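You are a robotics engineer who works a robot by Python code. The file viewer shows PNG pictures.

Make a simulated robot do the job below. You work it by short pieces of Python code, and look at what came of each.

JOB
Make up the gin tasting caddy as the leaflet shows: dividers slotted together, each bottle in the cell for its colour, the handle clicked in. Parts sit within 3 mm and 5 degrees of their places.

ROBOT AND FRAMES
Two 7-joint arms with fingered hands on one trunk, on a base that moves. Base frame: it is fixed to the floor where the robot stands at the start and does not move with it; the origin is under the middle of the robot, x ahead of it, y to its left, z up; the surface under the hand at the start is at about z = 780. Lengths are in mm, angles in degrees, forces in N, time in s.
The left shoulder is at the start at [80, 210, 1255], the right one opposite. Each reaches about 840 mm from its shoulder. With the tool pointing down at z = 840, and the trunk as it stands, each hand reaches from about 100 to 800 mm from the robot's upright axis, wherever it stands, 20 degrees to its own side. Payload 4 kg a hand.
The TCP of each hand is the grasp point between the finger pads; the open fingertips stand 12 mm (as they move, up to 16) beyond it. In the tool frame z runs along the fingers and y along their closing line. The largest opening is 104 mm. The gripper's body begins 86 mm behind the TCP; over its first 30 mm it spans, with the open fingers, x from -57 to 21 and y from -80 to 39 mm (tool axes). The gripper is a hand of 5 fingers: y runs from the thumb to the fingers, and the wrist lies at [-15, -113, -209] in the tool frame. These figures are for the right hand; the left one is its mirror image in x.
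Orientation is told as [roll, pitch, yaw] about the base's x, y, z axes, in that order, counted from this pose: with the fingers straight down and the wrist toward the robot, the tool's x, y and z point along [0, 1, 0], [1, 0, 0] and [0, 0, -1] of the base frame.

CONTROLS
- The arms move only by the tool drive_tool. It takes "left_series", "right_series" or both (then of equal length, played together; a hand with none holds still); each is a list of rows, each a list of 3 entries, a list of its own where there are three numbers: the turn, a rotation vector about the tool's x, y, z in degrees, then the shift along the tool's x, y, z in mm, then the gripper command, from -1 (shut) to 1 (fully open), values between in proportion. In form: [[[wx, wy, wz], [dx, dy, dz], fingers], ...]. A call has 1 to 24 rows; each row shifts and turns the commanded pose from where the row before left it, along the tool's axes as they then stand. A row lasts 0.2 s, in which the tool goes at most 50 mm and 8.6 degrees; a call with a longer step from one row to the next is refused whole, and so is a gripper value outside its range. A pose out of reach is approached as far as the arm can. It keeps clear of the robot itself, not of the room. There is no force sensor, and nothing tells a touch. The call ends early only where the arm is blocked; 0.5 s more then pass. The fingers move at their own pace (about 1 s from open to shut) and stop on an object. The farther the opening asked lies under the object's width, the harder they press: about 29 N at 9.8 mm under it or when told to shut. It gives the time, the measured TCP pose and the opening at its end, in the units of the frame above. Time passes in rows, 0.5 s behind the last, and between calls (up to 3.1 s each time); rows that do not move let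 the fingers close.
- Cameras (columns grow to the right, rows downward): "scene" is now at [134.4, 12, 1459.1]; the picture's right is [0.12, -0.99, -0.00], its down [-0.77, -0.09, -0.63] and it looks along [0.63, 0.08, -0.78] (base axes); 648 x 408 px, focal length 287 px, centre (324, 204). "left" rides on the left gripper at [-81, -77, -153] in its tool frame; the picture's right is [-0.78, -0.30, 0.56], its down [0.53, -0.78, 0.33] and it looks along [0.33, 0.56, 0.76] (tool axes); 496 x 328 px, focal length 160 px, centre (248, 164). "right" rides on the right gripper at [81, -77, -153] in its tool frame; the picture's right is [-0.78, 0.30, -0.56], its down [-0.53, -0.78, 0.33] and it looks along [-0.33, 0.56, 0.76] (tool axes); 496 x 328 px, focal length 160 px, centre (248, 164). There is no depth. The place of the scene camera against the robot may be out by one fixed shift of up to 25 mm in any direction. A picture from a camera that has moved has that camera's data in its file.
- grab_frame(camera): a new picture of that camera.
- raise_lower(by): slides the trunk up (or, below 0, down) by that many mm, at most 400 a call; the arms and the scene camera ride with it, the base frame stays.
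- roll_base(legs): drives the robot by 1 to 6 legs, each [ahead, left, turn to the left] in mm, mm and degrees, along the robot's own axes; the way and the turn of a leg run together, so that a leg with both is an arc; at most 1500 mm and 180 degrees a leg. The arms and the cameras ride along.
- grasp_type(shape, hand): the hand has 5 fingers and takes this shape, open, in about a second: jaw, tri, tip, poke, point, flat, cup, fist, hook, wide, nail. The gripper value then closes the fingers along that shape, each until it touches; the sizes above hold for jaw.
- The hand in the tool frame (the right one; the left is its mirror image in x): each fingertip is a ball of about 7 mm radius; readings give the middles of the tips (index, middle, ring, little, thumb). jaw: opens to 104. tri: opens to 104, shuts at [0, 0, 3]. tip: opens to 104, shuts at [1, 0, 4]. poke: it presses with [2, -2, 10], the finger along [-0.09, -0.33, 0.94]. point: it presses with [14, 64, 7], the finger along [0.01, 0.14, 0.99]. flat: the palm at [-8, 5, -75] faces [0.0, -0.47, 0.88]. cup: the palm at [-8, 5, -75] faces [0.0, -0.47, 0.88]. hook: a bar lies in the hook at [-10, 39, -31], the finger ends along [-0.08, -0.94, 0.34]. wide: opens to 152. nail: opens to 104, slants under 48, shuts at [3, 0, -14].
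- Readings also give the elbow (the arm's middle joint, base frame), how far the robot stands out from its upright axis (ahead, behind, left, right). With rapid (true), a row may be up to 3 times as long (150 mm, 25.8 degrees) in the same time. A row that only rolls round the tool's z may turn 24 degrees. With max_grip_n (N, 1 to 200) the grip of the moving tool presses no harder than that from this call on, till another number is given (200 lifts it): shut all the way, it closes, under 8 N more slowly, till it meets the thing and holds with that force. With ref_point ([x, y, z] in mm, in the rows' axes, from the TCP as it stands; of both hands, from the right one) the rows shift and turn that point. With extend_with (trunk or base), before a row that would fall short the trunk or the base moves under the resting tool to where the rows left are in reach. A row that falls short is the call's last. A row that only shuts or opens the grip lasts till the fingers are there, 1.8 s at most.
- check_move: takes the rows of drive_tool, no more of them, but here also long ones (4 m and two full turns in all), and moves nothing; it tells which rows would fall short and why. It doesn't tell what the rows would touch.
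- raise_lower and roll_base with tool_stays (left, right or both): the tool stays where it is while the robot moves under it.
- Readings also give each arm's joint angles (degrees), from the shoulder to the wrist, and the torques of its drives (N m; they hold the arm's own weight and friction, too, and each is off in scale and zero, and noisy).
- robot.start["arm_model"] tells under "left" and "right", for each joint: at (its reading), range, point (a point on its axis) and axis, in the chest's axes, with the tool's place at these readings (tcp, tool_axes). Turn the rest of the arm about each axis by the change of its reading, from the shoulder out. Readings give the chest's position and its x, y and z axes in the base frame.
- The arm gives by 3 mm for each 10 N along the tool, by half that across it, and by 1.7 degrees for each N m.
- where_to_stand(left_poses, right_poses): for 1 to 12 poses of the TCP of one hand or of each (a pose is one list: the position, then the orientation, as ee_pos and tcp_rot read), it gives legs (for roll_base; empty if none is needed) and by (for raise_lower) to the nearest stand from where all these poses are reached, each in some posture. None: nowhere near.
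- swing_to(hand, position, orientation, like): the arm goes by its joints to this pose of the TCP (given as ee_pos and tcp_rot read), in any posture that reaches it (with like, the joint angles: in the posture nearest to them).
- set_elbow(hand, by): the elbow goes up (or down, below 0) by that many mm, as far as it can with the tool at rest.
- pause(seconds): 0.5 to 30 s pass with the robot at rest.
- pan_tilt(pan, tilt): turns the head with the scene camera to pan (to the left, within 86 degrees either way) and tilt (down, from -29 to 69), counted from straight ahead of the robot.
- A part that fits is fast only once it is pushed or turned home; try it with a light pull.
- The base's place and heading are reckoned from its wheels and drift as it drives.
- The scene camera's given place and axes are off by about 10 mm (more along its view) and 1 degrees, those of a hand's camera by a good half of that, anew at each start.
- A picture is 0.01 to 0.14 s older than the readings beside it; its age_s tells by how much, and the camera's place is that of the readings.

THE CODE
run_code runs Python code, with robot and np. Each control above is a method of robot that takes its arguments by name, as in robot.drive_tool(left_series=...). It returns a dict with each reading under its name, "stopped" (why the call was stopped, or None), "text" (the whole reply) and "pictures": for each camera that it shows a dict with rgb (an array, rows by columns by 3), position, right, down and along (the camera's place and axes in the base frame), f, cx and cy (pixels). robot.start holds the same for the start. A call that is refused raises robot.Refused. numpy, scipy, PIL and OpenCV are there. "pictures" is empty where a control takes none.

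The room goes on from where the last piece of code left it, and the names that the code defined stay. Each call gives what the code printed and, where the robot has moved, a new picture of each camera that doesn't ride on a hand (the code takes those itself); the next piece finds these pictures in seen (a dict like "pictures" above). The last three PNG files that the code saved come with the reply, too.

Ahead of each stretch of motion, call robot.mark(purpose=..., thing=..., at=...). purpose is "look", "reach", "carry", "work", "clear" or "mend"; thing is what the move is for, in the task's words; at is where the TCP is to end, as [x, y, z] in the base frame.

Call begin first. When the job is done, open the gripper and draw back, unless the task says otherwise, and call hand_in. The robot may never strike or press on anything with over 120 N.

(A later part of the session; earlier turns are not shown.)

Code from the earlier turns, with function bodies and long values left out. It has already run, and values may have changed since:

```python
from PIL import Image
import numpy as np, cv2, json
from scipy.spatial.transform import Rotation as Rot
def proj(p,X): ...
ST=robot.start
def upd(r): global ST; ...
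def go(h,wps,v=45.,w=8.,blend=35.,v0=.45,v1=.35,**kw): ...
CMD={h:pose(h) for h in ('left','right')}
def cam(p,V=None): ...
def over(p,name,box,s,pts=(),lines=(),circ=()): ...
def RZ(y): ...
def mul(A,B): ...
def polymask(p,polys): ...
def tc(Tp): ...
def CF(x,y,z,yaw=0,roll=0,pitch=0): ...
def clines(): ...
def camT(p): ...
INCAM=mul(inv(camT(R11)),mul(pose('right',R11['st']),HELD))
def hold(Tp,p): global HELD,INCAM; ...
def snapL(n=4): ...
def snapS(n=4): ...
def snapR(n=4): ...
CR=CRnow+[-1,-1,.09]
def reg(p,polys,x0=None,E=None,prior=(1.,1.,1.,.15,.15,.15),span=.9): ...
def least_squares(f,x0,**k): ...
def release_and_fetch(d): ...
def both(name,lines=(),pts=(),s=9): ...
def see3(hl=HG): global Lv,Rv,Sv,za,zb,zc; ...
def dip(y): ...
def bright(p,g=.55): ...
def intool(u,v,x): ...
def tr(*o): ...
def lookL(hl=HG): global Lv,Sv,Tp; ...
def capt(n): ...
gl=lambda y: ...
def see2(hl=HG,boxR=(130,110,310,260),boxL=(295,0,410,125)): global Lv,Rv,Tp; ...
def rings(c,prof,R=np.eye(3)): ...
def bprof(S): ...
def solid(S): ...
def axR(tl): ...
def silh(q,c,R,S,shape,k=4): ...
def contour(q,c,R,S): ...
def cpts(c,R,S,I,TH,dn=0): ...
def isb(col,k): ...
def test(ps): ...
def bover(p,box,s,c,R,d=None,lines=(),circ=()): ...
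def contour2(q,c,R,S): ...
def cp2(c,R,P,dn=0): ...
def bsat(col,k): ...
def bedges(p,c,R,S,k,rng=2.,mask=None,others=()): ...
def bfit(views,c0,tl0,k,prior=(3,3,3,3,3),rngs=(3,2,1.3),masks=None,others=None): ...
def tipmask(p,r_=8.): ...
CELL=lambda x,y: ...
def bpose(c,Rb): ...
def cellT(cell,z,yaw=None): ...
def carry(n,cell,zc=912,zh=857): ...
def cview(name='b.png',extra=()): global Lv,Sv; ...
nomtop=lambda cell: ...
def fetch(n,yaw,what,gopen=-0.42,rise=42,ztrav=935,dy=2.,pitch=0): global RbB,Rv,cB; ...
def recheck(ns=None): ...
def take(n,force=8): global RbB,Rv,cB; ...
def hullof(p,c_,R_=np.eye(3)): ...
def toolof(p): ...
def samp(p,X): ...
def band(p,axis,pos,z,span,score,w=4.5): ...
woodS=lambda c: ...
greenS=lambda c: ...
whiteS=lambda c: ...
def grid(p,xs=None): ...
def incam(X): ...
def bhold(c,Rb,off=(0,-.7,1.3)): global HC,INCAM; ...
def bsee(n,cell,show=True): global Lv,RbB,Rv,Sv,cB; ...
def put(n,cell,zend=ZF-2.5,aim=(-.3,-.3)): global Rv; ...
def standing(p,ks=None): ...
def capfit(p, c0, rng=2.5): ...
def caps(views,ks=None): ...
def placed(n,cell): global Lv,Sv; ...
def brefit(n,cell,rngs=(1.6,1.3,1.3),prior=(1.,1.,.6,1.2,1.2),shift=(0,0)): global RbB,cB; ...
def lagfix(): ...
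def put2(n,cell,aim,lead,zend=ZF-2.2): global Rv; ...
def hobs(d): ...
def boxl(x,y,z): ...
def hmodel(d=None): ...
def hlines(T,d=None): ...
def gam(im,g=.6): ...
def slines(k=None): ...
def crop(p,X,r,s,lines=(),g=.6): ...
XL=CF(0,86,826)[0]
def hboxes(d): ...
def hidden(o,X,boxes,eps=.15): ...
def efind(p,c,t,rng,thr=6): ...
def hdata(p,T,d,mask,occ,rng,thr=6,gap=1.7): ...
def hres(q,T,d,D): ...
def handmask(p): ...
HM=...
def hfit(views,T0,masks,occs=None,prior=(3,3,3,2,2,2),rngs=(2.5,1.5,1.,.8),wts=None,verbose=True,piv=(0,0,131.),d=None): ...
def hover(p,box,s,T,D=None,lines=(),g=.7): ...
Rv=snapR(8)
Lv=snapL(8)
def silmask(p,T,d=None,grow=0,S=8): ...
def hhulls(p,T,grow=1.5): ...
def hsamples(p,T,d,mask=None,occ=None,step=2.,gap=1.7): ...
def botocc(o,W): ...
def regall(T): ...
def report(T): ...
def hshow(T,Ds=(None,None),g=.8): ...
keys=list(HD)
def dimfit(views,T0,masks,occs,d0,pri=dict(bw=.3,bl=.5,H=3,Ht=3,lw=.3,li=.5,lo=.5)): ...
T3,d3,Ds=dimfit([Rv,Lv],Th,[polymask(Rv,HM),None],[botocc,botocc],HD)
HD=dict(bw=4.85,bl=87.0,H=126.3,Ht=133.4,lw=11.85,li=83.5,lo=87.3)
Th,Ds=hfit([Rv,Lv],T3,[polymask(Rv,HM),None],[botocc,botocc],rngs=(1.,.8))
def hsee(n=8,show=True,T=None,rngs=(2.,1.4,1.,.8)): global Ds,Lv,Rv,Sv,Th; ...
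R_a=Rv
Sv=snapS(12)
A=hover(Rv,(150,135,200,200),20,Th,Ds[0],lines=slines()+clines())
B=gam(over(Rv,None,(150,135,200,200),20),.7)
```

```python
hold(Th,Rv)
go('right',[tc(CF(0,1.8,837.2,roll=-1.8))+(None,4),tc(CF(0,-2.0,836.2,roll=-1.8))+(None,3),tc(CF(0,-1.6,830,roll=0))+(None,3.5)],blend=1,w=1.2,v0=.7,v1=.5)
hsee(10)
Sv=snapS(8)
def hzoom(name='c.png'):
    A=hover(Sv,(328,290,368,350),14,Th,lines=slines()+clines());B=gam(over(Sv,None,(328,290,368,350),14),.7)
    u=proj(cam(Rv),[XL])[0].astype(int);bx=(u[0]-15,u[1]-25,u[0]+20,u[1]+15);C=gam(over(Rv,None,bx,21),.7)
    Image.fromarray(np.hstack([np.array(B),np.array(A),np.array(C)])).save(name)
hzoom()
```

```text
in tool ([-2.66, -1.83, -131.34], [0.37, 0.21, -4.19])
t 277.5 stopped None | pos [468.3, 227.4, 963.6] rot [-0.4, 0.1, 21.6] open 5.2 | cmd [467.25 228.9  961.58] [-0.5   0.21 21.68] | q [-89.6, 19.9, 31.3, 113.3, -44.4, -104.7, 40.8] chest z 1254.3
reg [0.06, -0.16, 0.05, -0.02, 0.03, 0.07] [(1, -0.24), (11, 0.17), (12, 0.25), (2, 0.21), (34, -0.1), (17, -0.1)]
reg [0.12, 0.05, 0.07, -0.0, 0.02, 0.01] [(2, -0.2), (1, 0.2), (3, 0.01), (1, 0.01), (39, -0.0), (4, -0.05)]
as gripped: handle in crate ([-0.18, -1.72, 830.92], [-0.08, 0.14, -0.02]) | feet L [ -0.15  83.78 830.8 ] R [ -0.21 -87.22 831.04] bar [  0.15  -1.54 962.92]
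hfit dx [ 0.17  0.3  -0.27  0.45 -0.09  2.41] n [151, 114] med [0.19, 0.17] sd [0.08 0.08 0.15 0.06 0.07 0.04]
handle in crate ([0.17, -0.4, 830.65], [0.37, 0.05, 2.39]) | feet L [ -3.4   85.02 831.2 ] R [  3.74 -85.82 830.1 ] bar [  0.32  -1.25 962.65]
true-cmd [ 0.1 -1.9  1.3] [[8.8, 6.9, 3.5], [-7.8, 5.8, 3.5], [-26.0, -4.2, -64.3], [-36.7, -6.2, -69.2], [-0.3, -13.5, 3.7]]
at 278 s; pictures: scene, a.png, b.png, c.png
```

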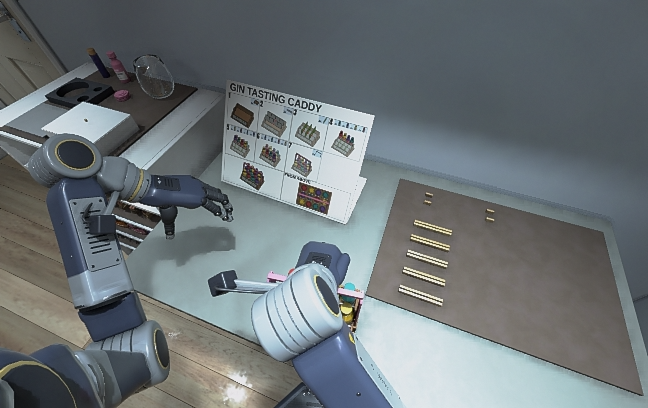

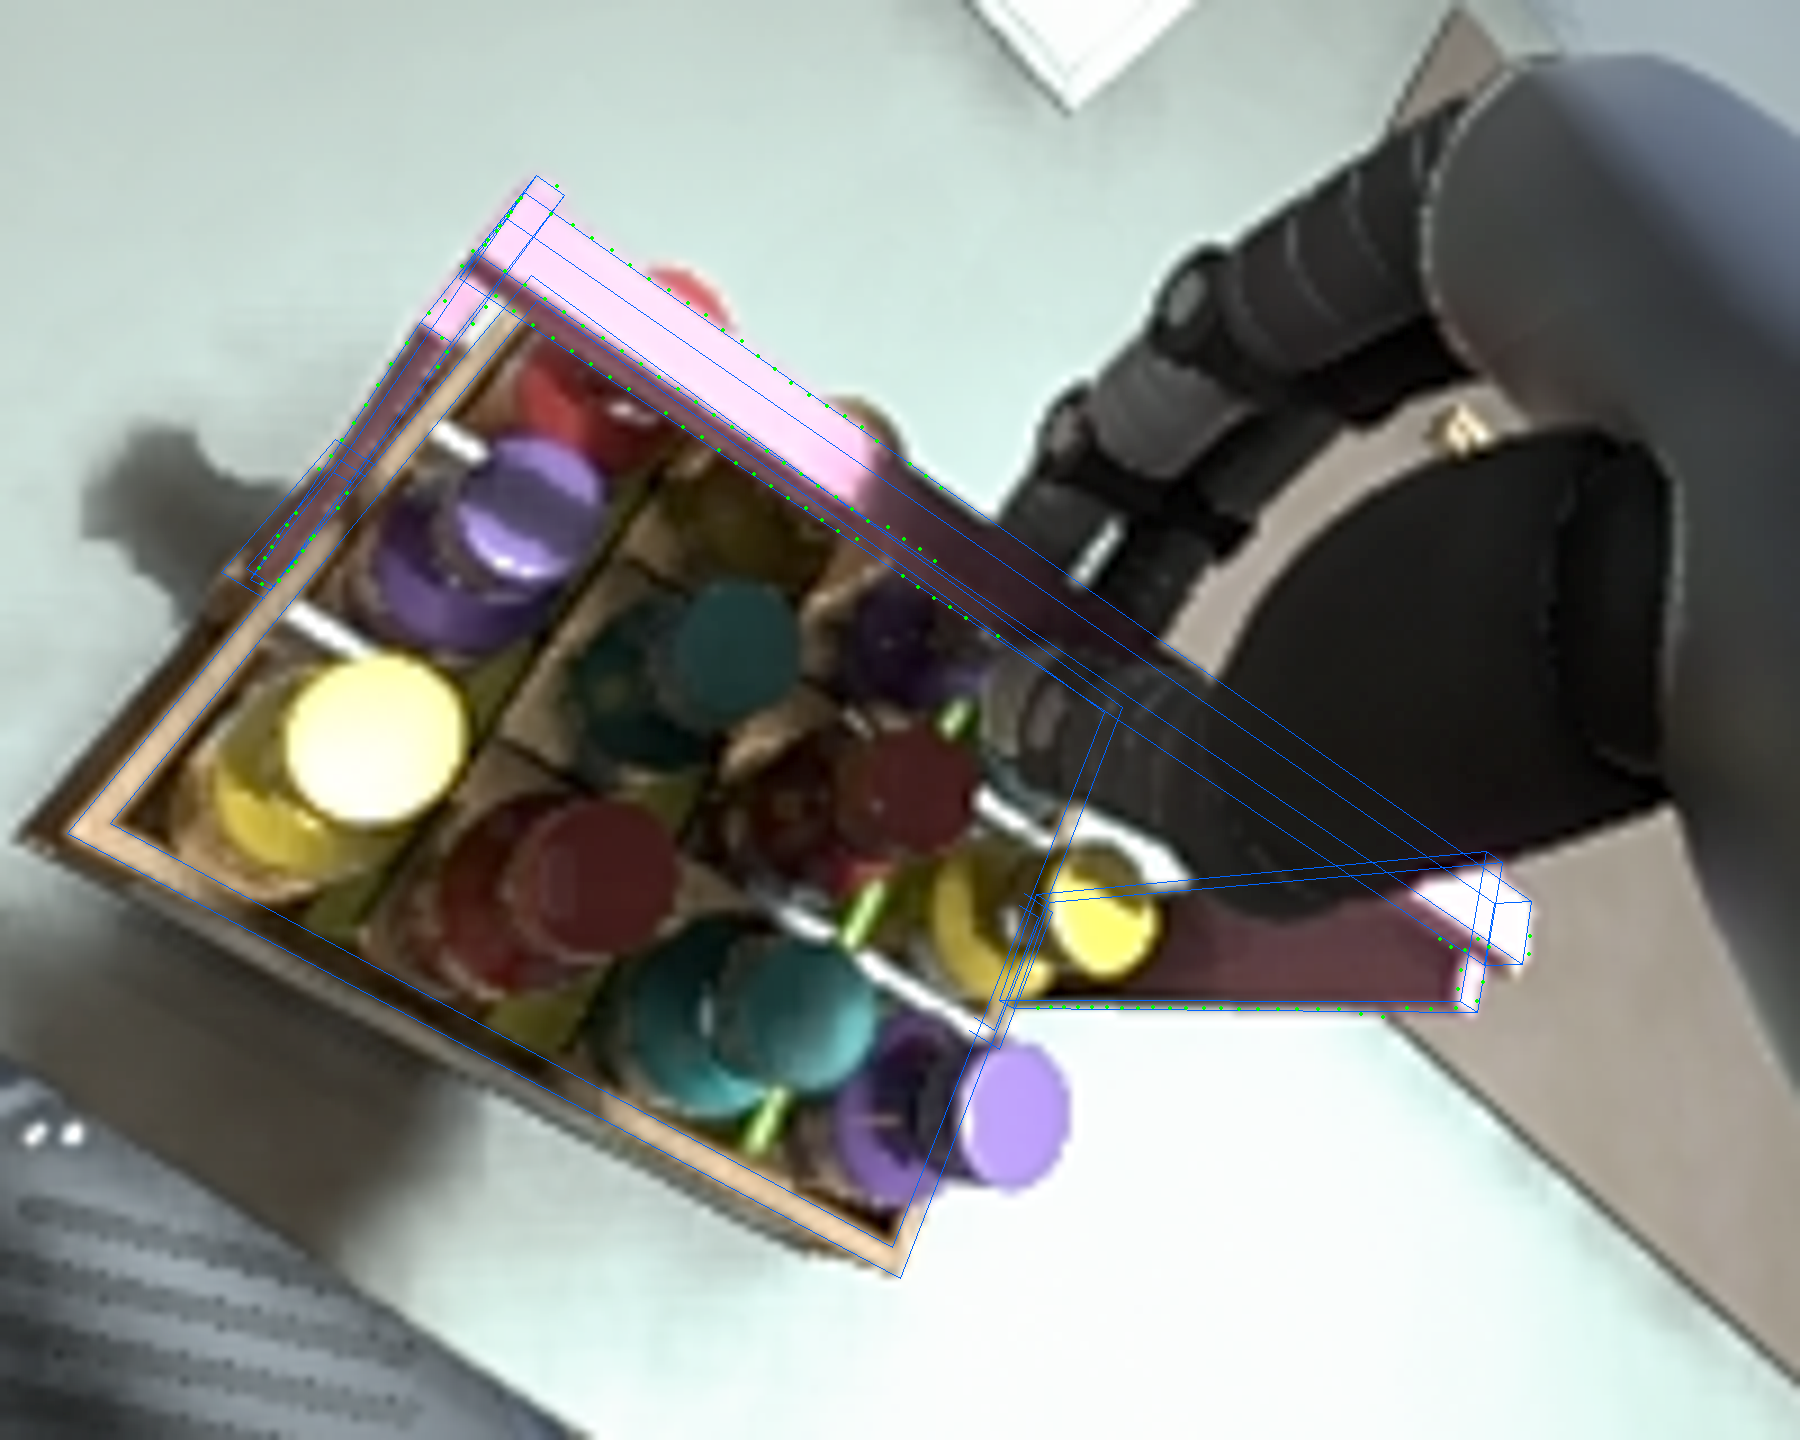

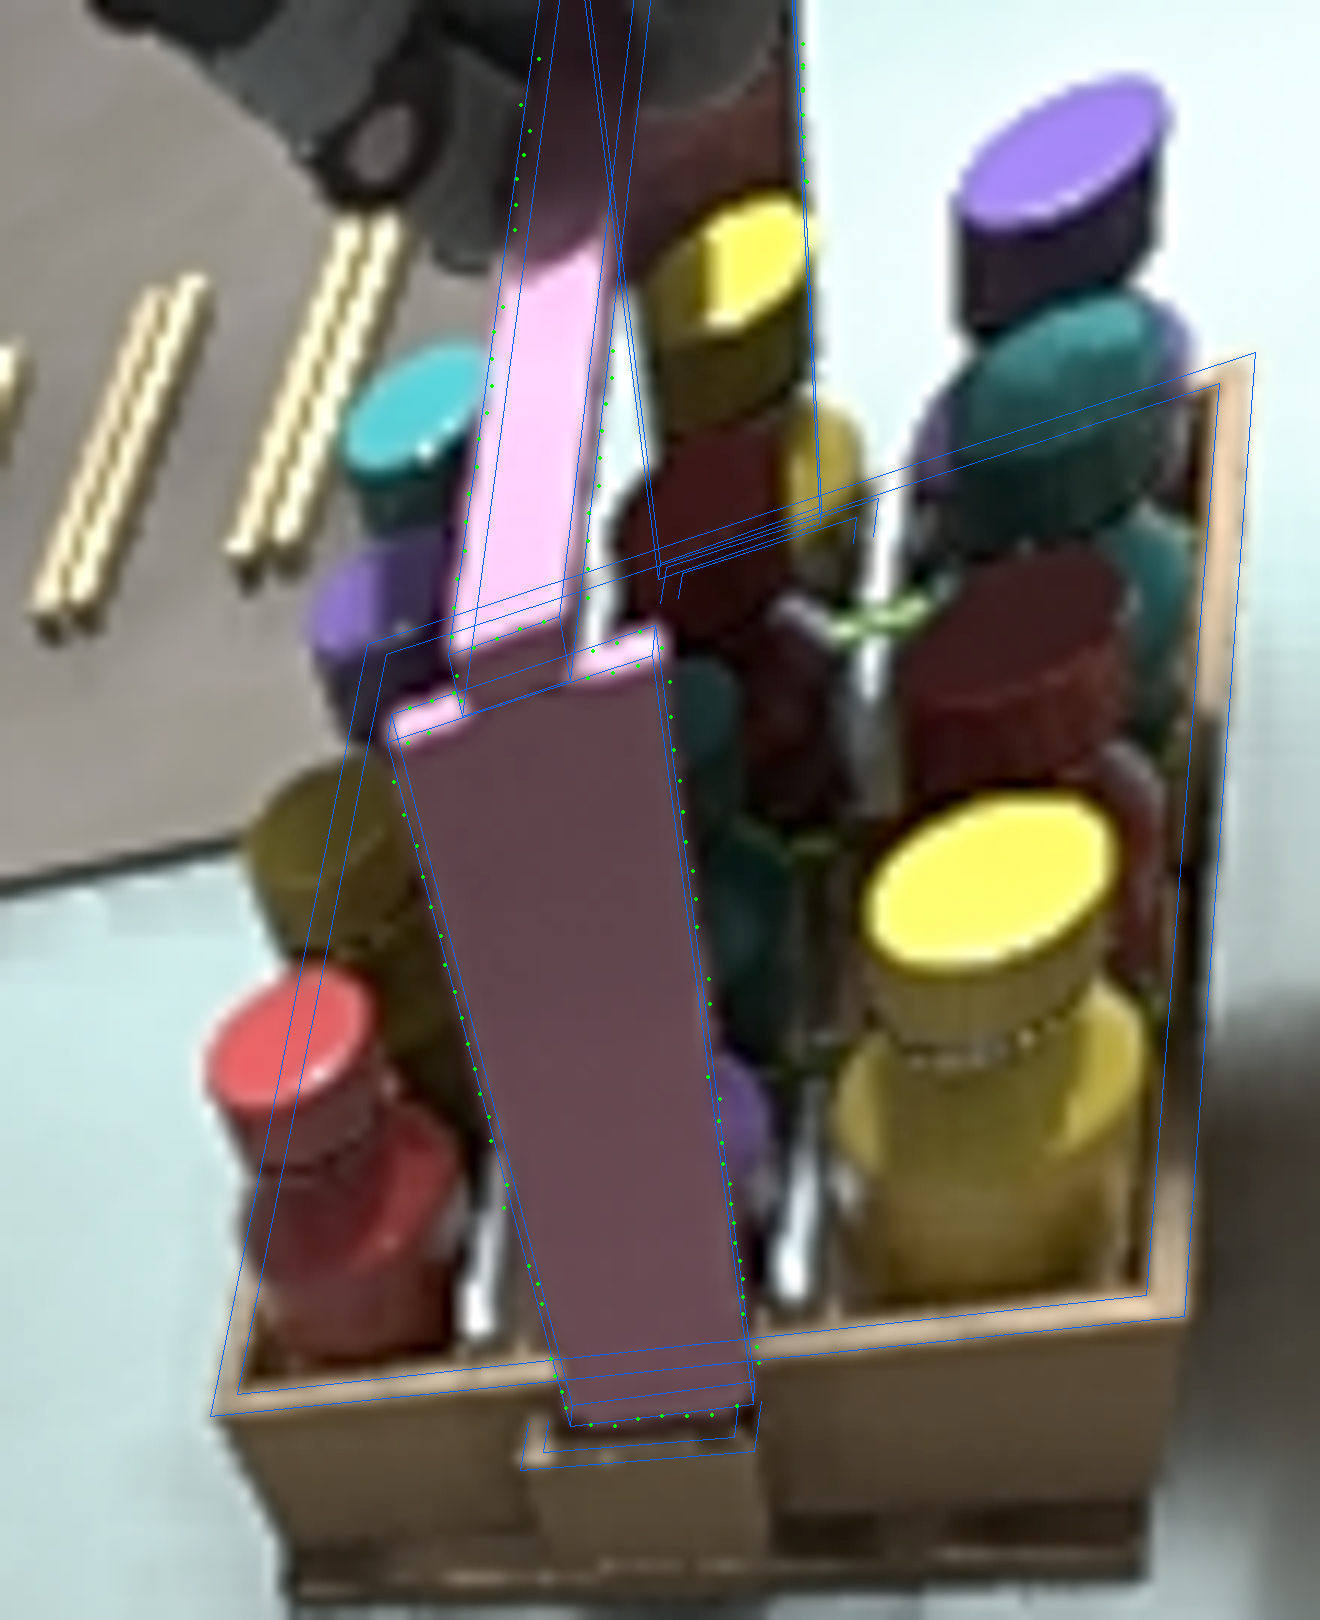

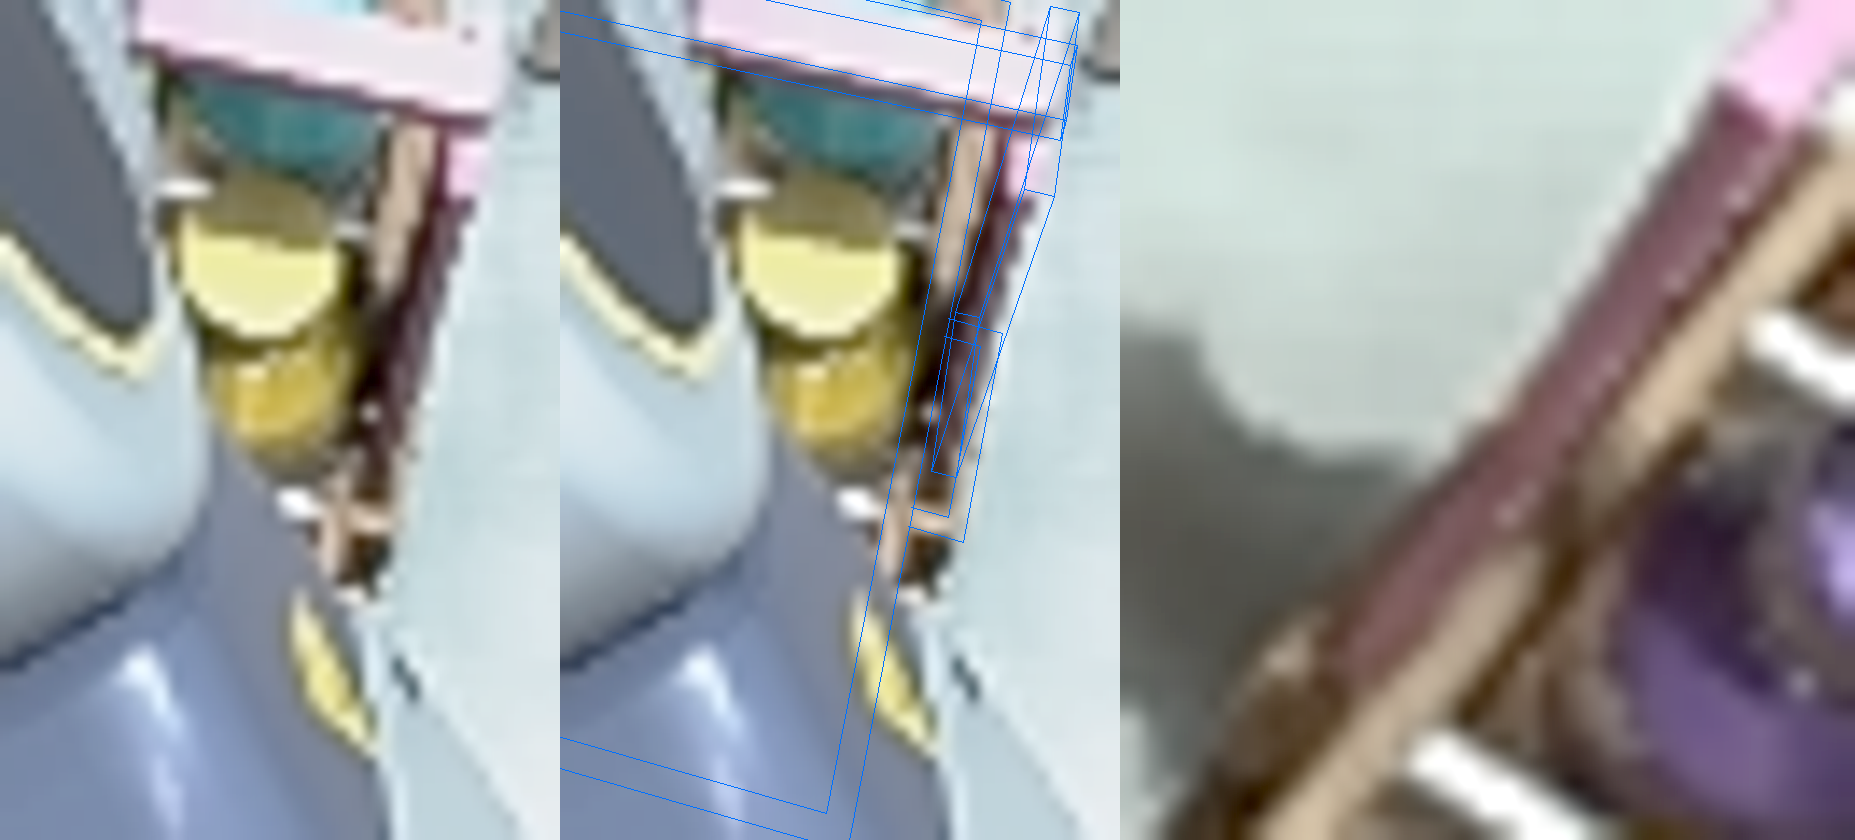

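```python
hold(Th,Rv)
upd(robot.pause(seconds=1.0));hsee(6,show=False);hold(Th,Rv)
upd(robot.pause(seconds=1.0));hsee(6,show=False);hold(Th,Rv)
```

```text
in tool ([-1.86, 0.67, -132.95], [0.77, -0.04, -1.8])
reg [-0.02, -0.11, 0.12, -0.02, 0.02, 0.09] [(1, -0.18), (12, 0.16), (13, 0.29), (1, 0.22), (35, -0.1), (15, -0.11)]
reg [0.13, 0.04, 0.08, -0.01, 0.02, 0.01] [(2, -0.2), (1, 0.21), (3, 0.0), (1, -0.01), (39, -0.0), (4, -0.09)]
as gripped: handle in crate ([0.16, -0.43, 830.48], [0.36, 0.03, 2.39]) | feet L [ -3.4   84.99 831.01] R [  3.73 -85.85 829.95] bar [  0.26  -1.24 962.48]
hfit dx [0.03 0.06 0.11 0.01 0.03 0.05] n [150, 118] med [0.17, 0.2] sd [0.08 0.09 0.15 0.07 0.07 0.04]
handle in crate ([0.12, -0.34, 830.59], [0.37, 0.05, 2.44]) | feet L [ -3.53  85.08 831.14] R [  3.76 -85.76 830.04] bar [  0.28  -1.18 962.59]
true-cmd [ 0.  -1.9  1.1] [[8.8, 6.9, 3.5], [-7.8, 5.8, 3.5], [-26.0, -4.2, -64.3], [-36.7, -6.2, -69.2], [-0.3, -13.5, 3.7]]
in tool ([-1.87, 1.06, -132.91], [0.87, -0.03, -1.74])
reg [-0.01, -0.11, 0.09, -0.03, 0.02, 0.09] [(1, -0.19), (12, 0.16), (12, 0.29), (1, 0.31), (35, -0.11), (15, -0.11)]
reg [0.09, -0.01, 0.07, 0.0, 0.02, 0.01] [(2, -0.2), (1, 0.19), (3, 0.0), (1, 0.02), (39, -0.0), (4, -0.11)]
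as gripped: handle in crate ([0.11, -0.33, 830.63], [0.37, 0.06, 2.45]) | feet L [ -3.54  85.09 831.18] R [  3.76 -85.75 830.08] bar [  0.28  -1.17 962.62]
hfit dx [-0.16  0.34 -0.12 -0.06 -0.14 -0.11] n [148, 115] med [0.17, 0.19] sd [0.08 0.08 0.15 0.07 0.07 0.04]
handle in crate ([0.27, -0.12, 830.5], [0.31, -0.09, 2.34]) | feet L [ -3.22  85.31 830.96] R [  3.76 -85.54 830.04] bar [  0.1   -0.84 962.5 ]
true-cmd [ 0.  -1.9  1.2] [[9.1, 7.1, 2.5], [-7.8, 5.8, 3.5], [-26.0, -4.2, -64.3], [-36.7, -6.2, -69.2], [-0.3, -13.5, 3.7]]
in tool ([-1.7, 1.27, -132.99], [0.81, -0.17, -1.85])
at 280 s; pictures: scene
```

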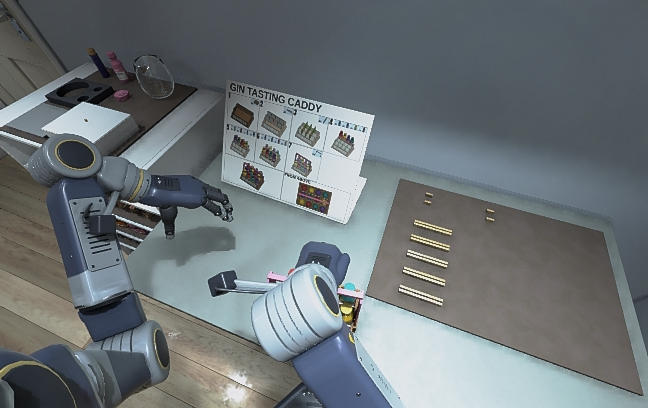

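```python
go('right',[tc(CF(0,0.,828.8))+(None,3)],w=1.6,v0=.8,v1=.7)
hsee(10);Sv=snapS(8);hzoom();hold(Th,Rv)
```

```text
t 280.2 stopped None | pos [468.2, 228.8, 960.5] rot [-0.7, 0.2, 19.3] open 4.9 | cmd [467.02 229.63 959.87] [-0.81  0.31 19.34] | q [-89.7, 20.5, 31.2, 112.1, -45.8, -105.3, 43.0] chest z 1254.3
reg [0.01, 0.04, 0.5, -0.03, 0.03, 0.1] [(1, -0.09), (10, 0.18), (14, 0.2), (2, -0.08), (37, 0.01), (16, -0.1)]
reg [0.11, 0.05, 0.03, 0.0, 0.03, 0.01] [(2, -0.09), (1, 0.21), (4, -0.04), (1, 0.09), (39, -0.0), (4, -0.04)]
as gripped: handle in crate ([0.25, 0.5, 828.89], [0.04, -0.05, -0.02]) | feet L [  0.28  86.   828.94] R [  0.22 -85.   828.83] bar [  0.14   0.41 960.89]
hfit dx [ 0.04  0.05  0.06 -0.18  0.05  0.05] n [138, 144] med [0.17, 0.13] sd [0.07 0.08 0.16 0.08 0.07 0.04]
handle in crate ([0.16, 0.14, 828.95], [-0.14, 0.0, 0.03]) | feet L [  0.12  85.64 828.74] R [  0.21 -85.36 829.16] bar [  0.17   0.46 960.95]
true-cmd [ 0.1 -1.5  1.3] [[9.1, 7.1, 2.5], [-7.8, 5.8, 3.5], [-26.0, -4.2, -64.3], [-36.7, -6.2, -69.2], [-0.3, -13.5, 3.7]]
in tool ([-1.98, 0.45, -131.56], [0.57, -0.17, -1.86])
at 280 s; pictures: scene, a.png, b.png, c.png
```

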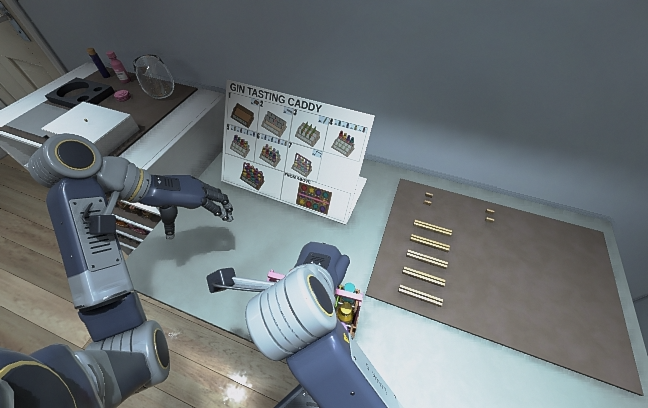

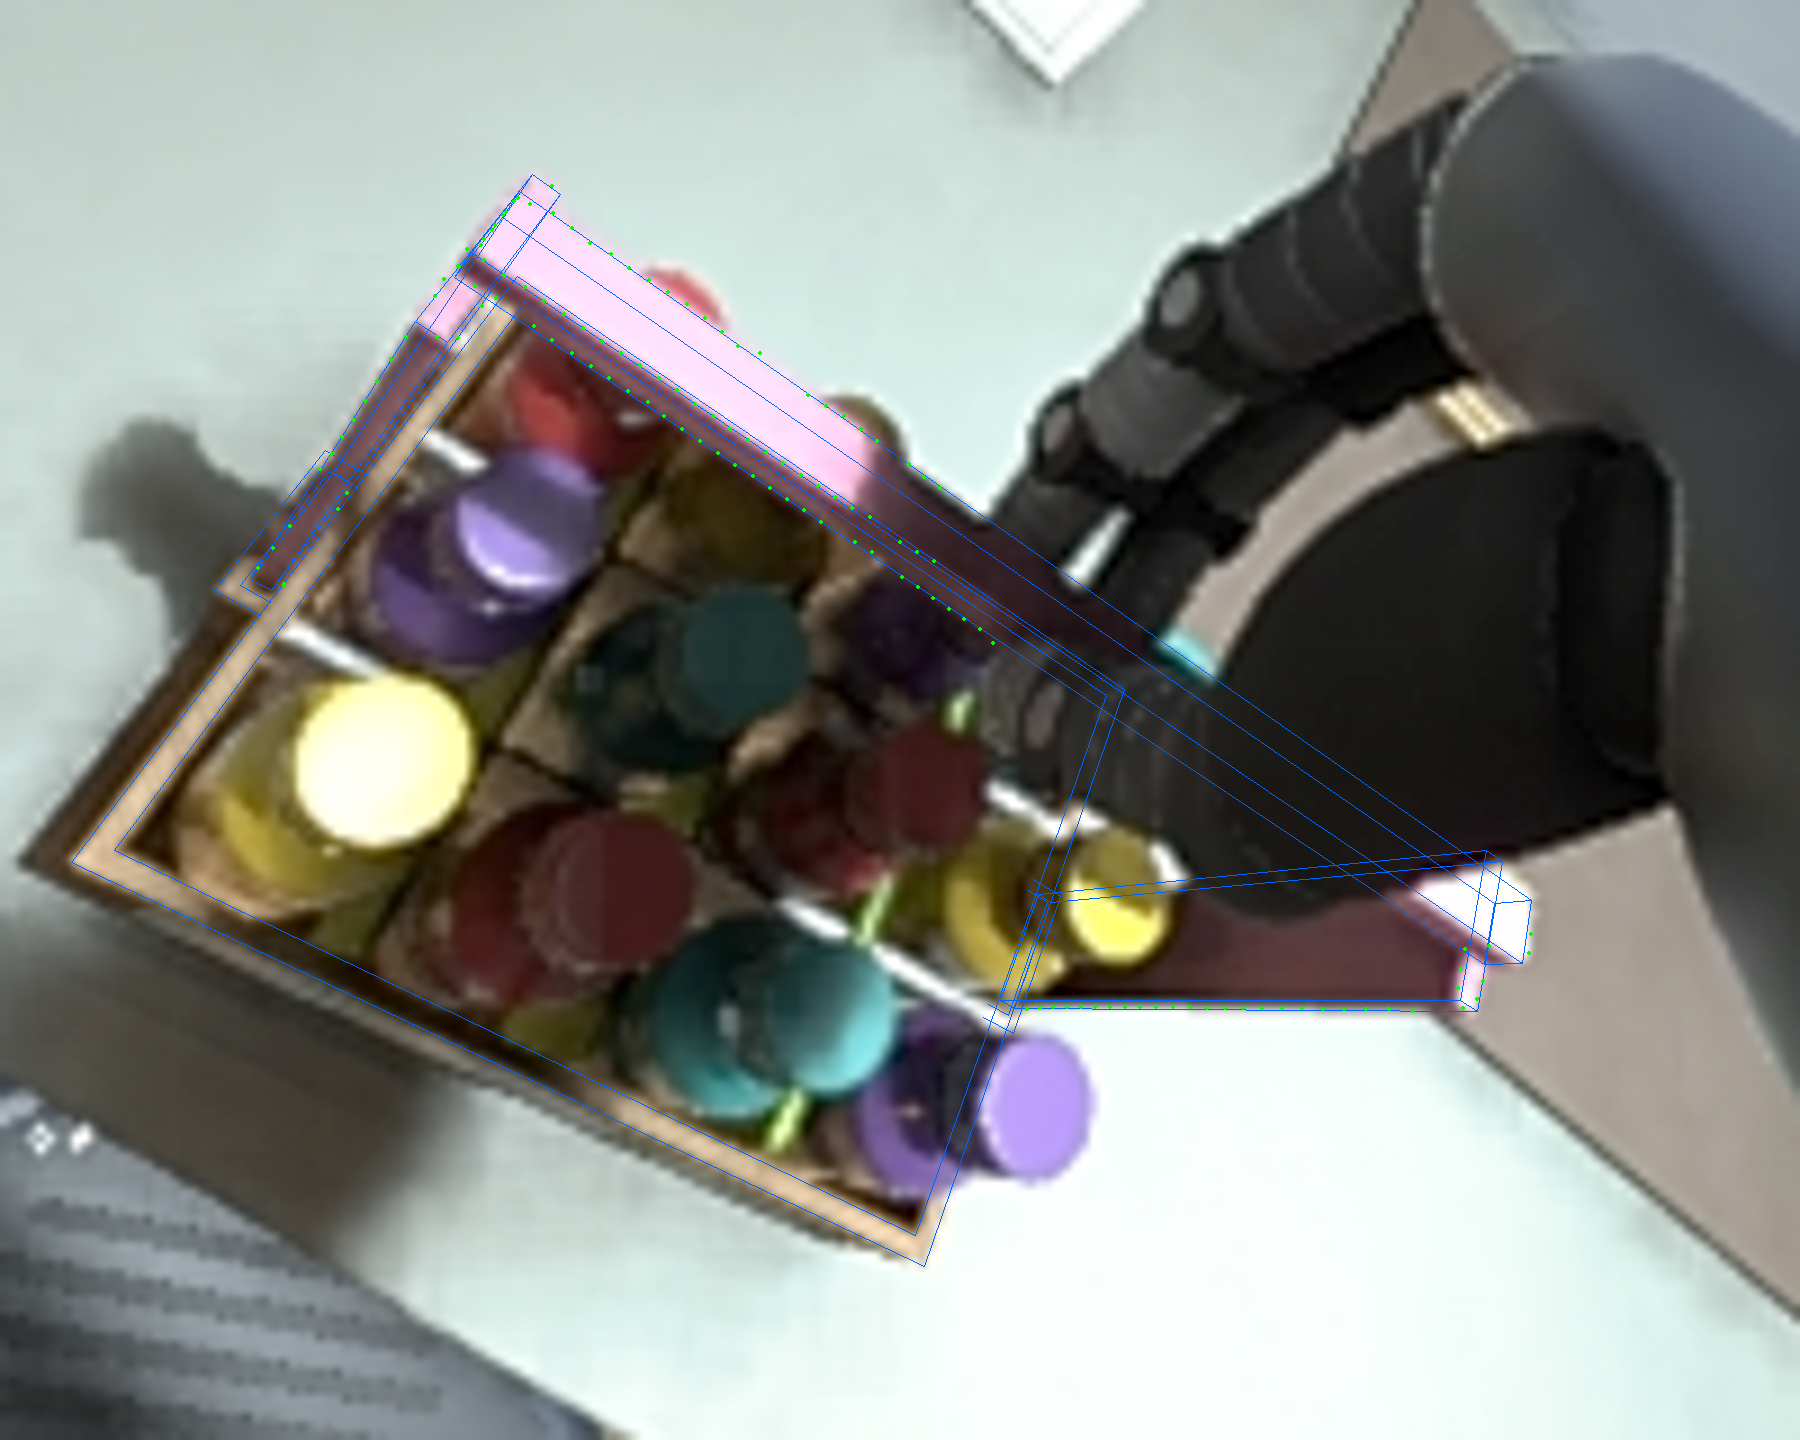

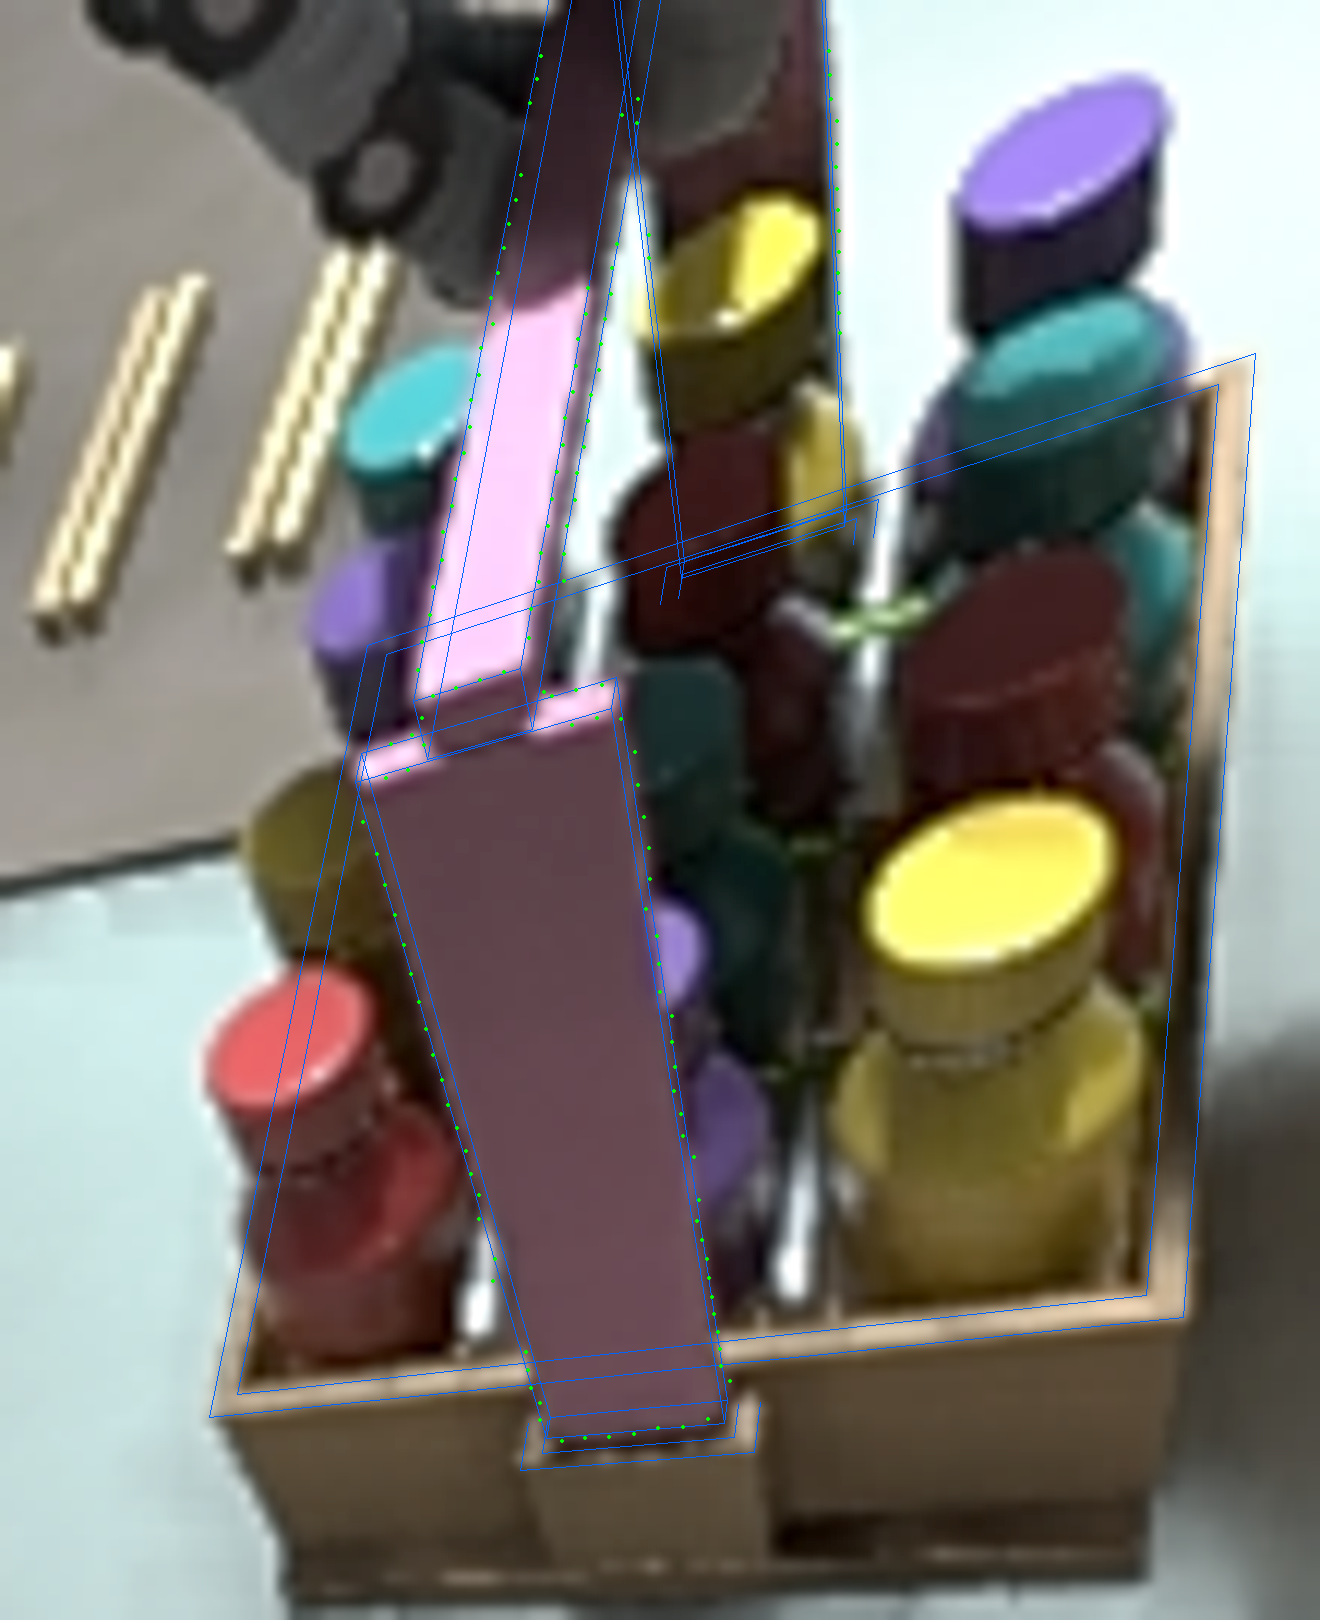

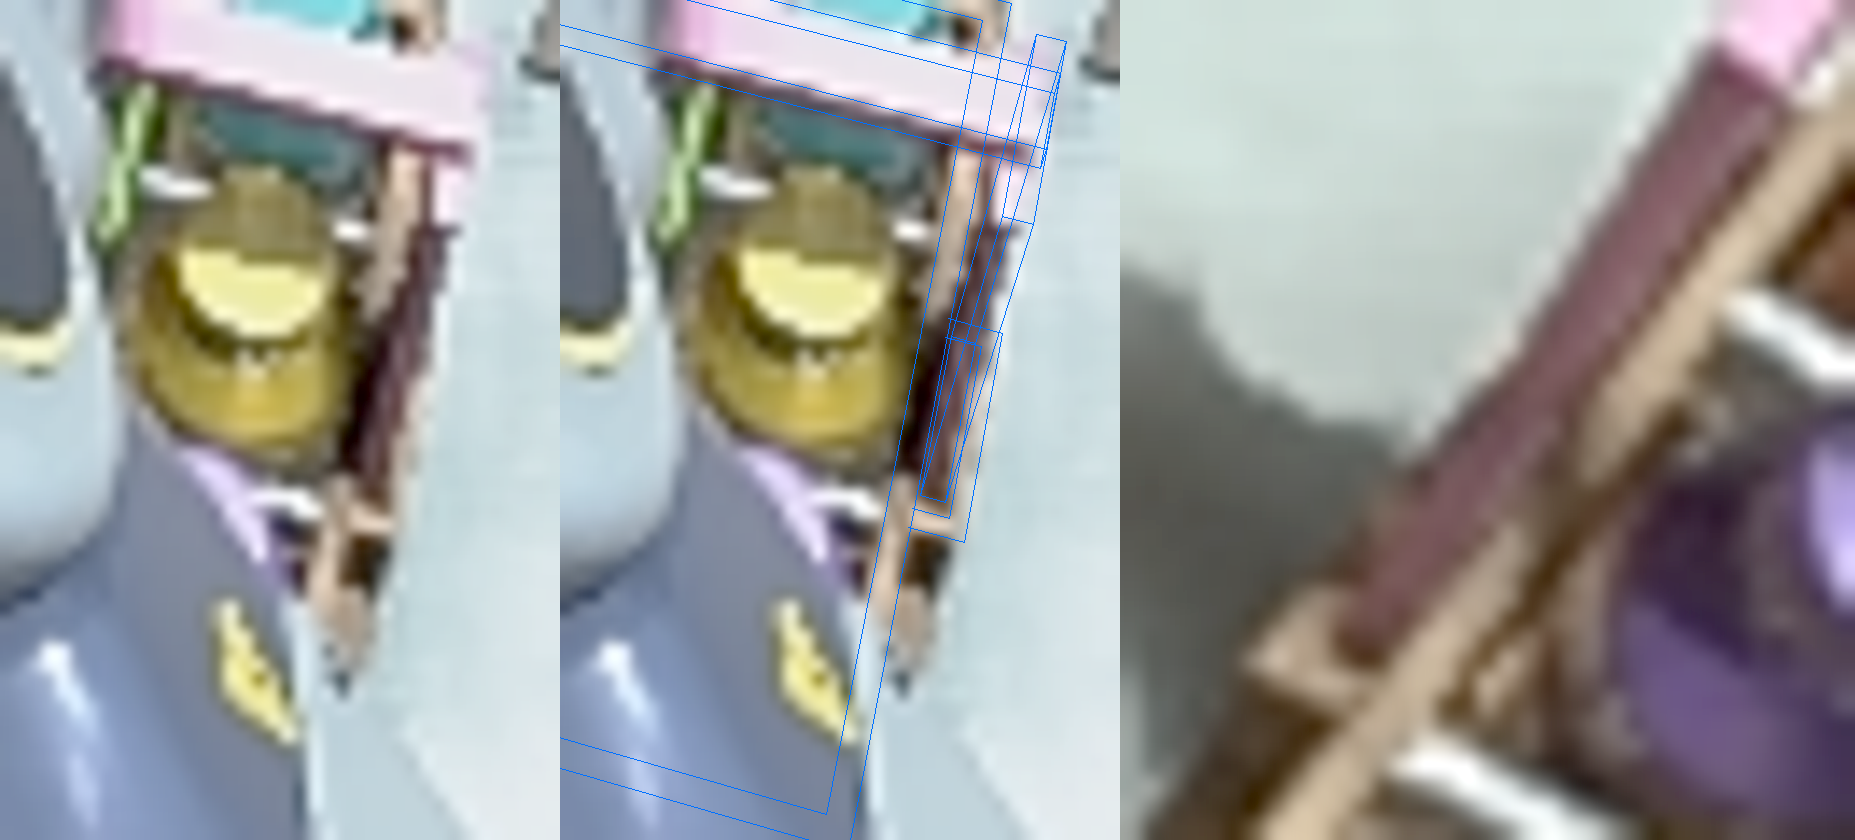

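```python
robot.mark(purpose='work',thing='handle',at=list(map(float,tc(CF(0,0,794))[0])))
go('right',[tc(CF(0,-.3,820.5))+(None,4)],w=1.6,v0=.8,v1=.7)
hsee(10);Sv=snapS(8);hzoom();print(ST['right_joint torques'])
```

```text
t 281.1 stopped None | pos [468.8, 227.4, 951.9] rot [-0.7, 0.2, 19.3] open 4.9 | cmd [467.08 228.86 951.42] [-0.67  0.3  19.31] | q [-90.1, 18.8, 31.4, 111.8, -44.8, -104.4, 44.5] chest z 1254.3
reg [-0.1, -0.35, 0.35, 0.02, 0.01, 0.06] [(1, 0.14), (14, 0.19), (12, 0.24), (3, -0.26), (39, -0.1), (16, -0.11)]
reg [0.14, -0.02, 0.07, -0.0, 0.02, 0.0] [(2, -0.19), (1, 0.2), (3, 0.01), (1, 0.01), (38, 0.0), (4, -0.1)]
as gripped: handle in crate ([0.07, -1.59, 819.85], [-0.08, -0.06, 0.07]) | feet L [ -0.03  83.91 819.72] R [  0.17 -87.09 819.97] bar [ -0.08  -1.4  951.85]
hfit dx [-0.01 -0.22 -0.08  0.56 -0.05 -0.06] n [166, 122] med [0.19, 0.19] sd [0.07 0.07 0.15 0.07 0.07 0.04]
handle in crate ([0.17, -0.52, 819.77], [0.48, -0.11, 0.01]) | feet L [  0.15  84.97 820.49] R [  0.18 -86.02 819.05] bar [ -0.09  -1.63 951.76]
true-cmd [ 0.  -2.6  0.6] [[9.1, 7.1, 2.5], [-7.8, 5.8, 3.5], [-26.0, -4.2, -64.3], [-36.7, -6.2, -69.2], [-0.3, -13.5, 3.7]]
[-0.21, 6.67, -1.51, 7.32, -0.81, 0.84, 0.06]
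at 281 s; pictures: scene, a.png, b.png, c.png
```

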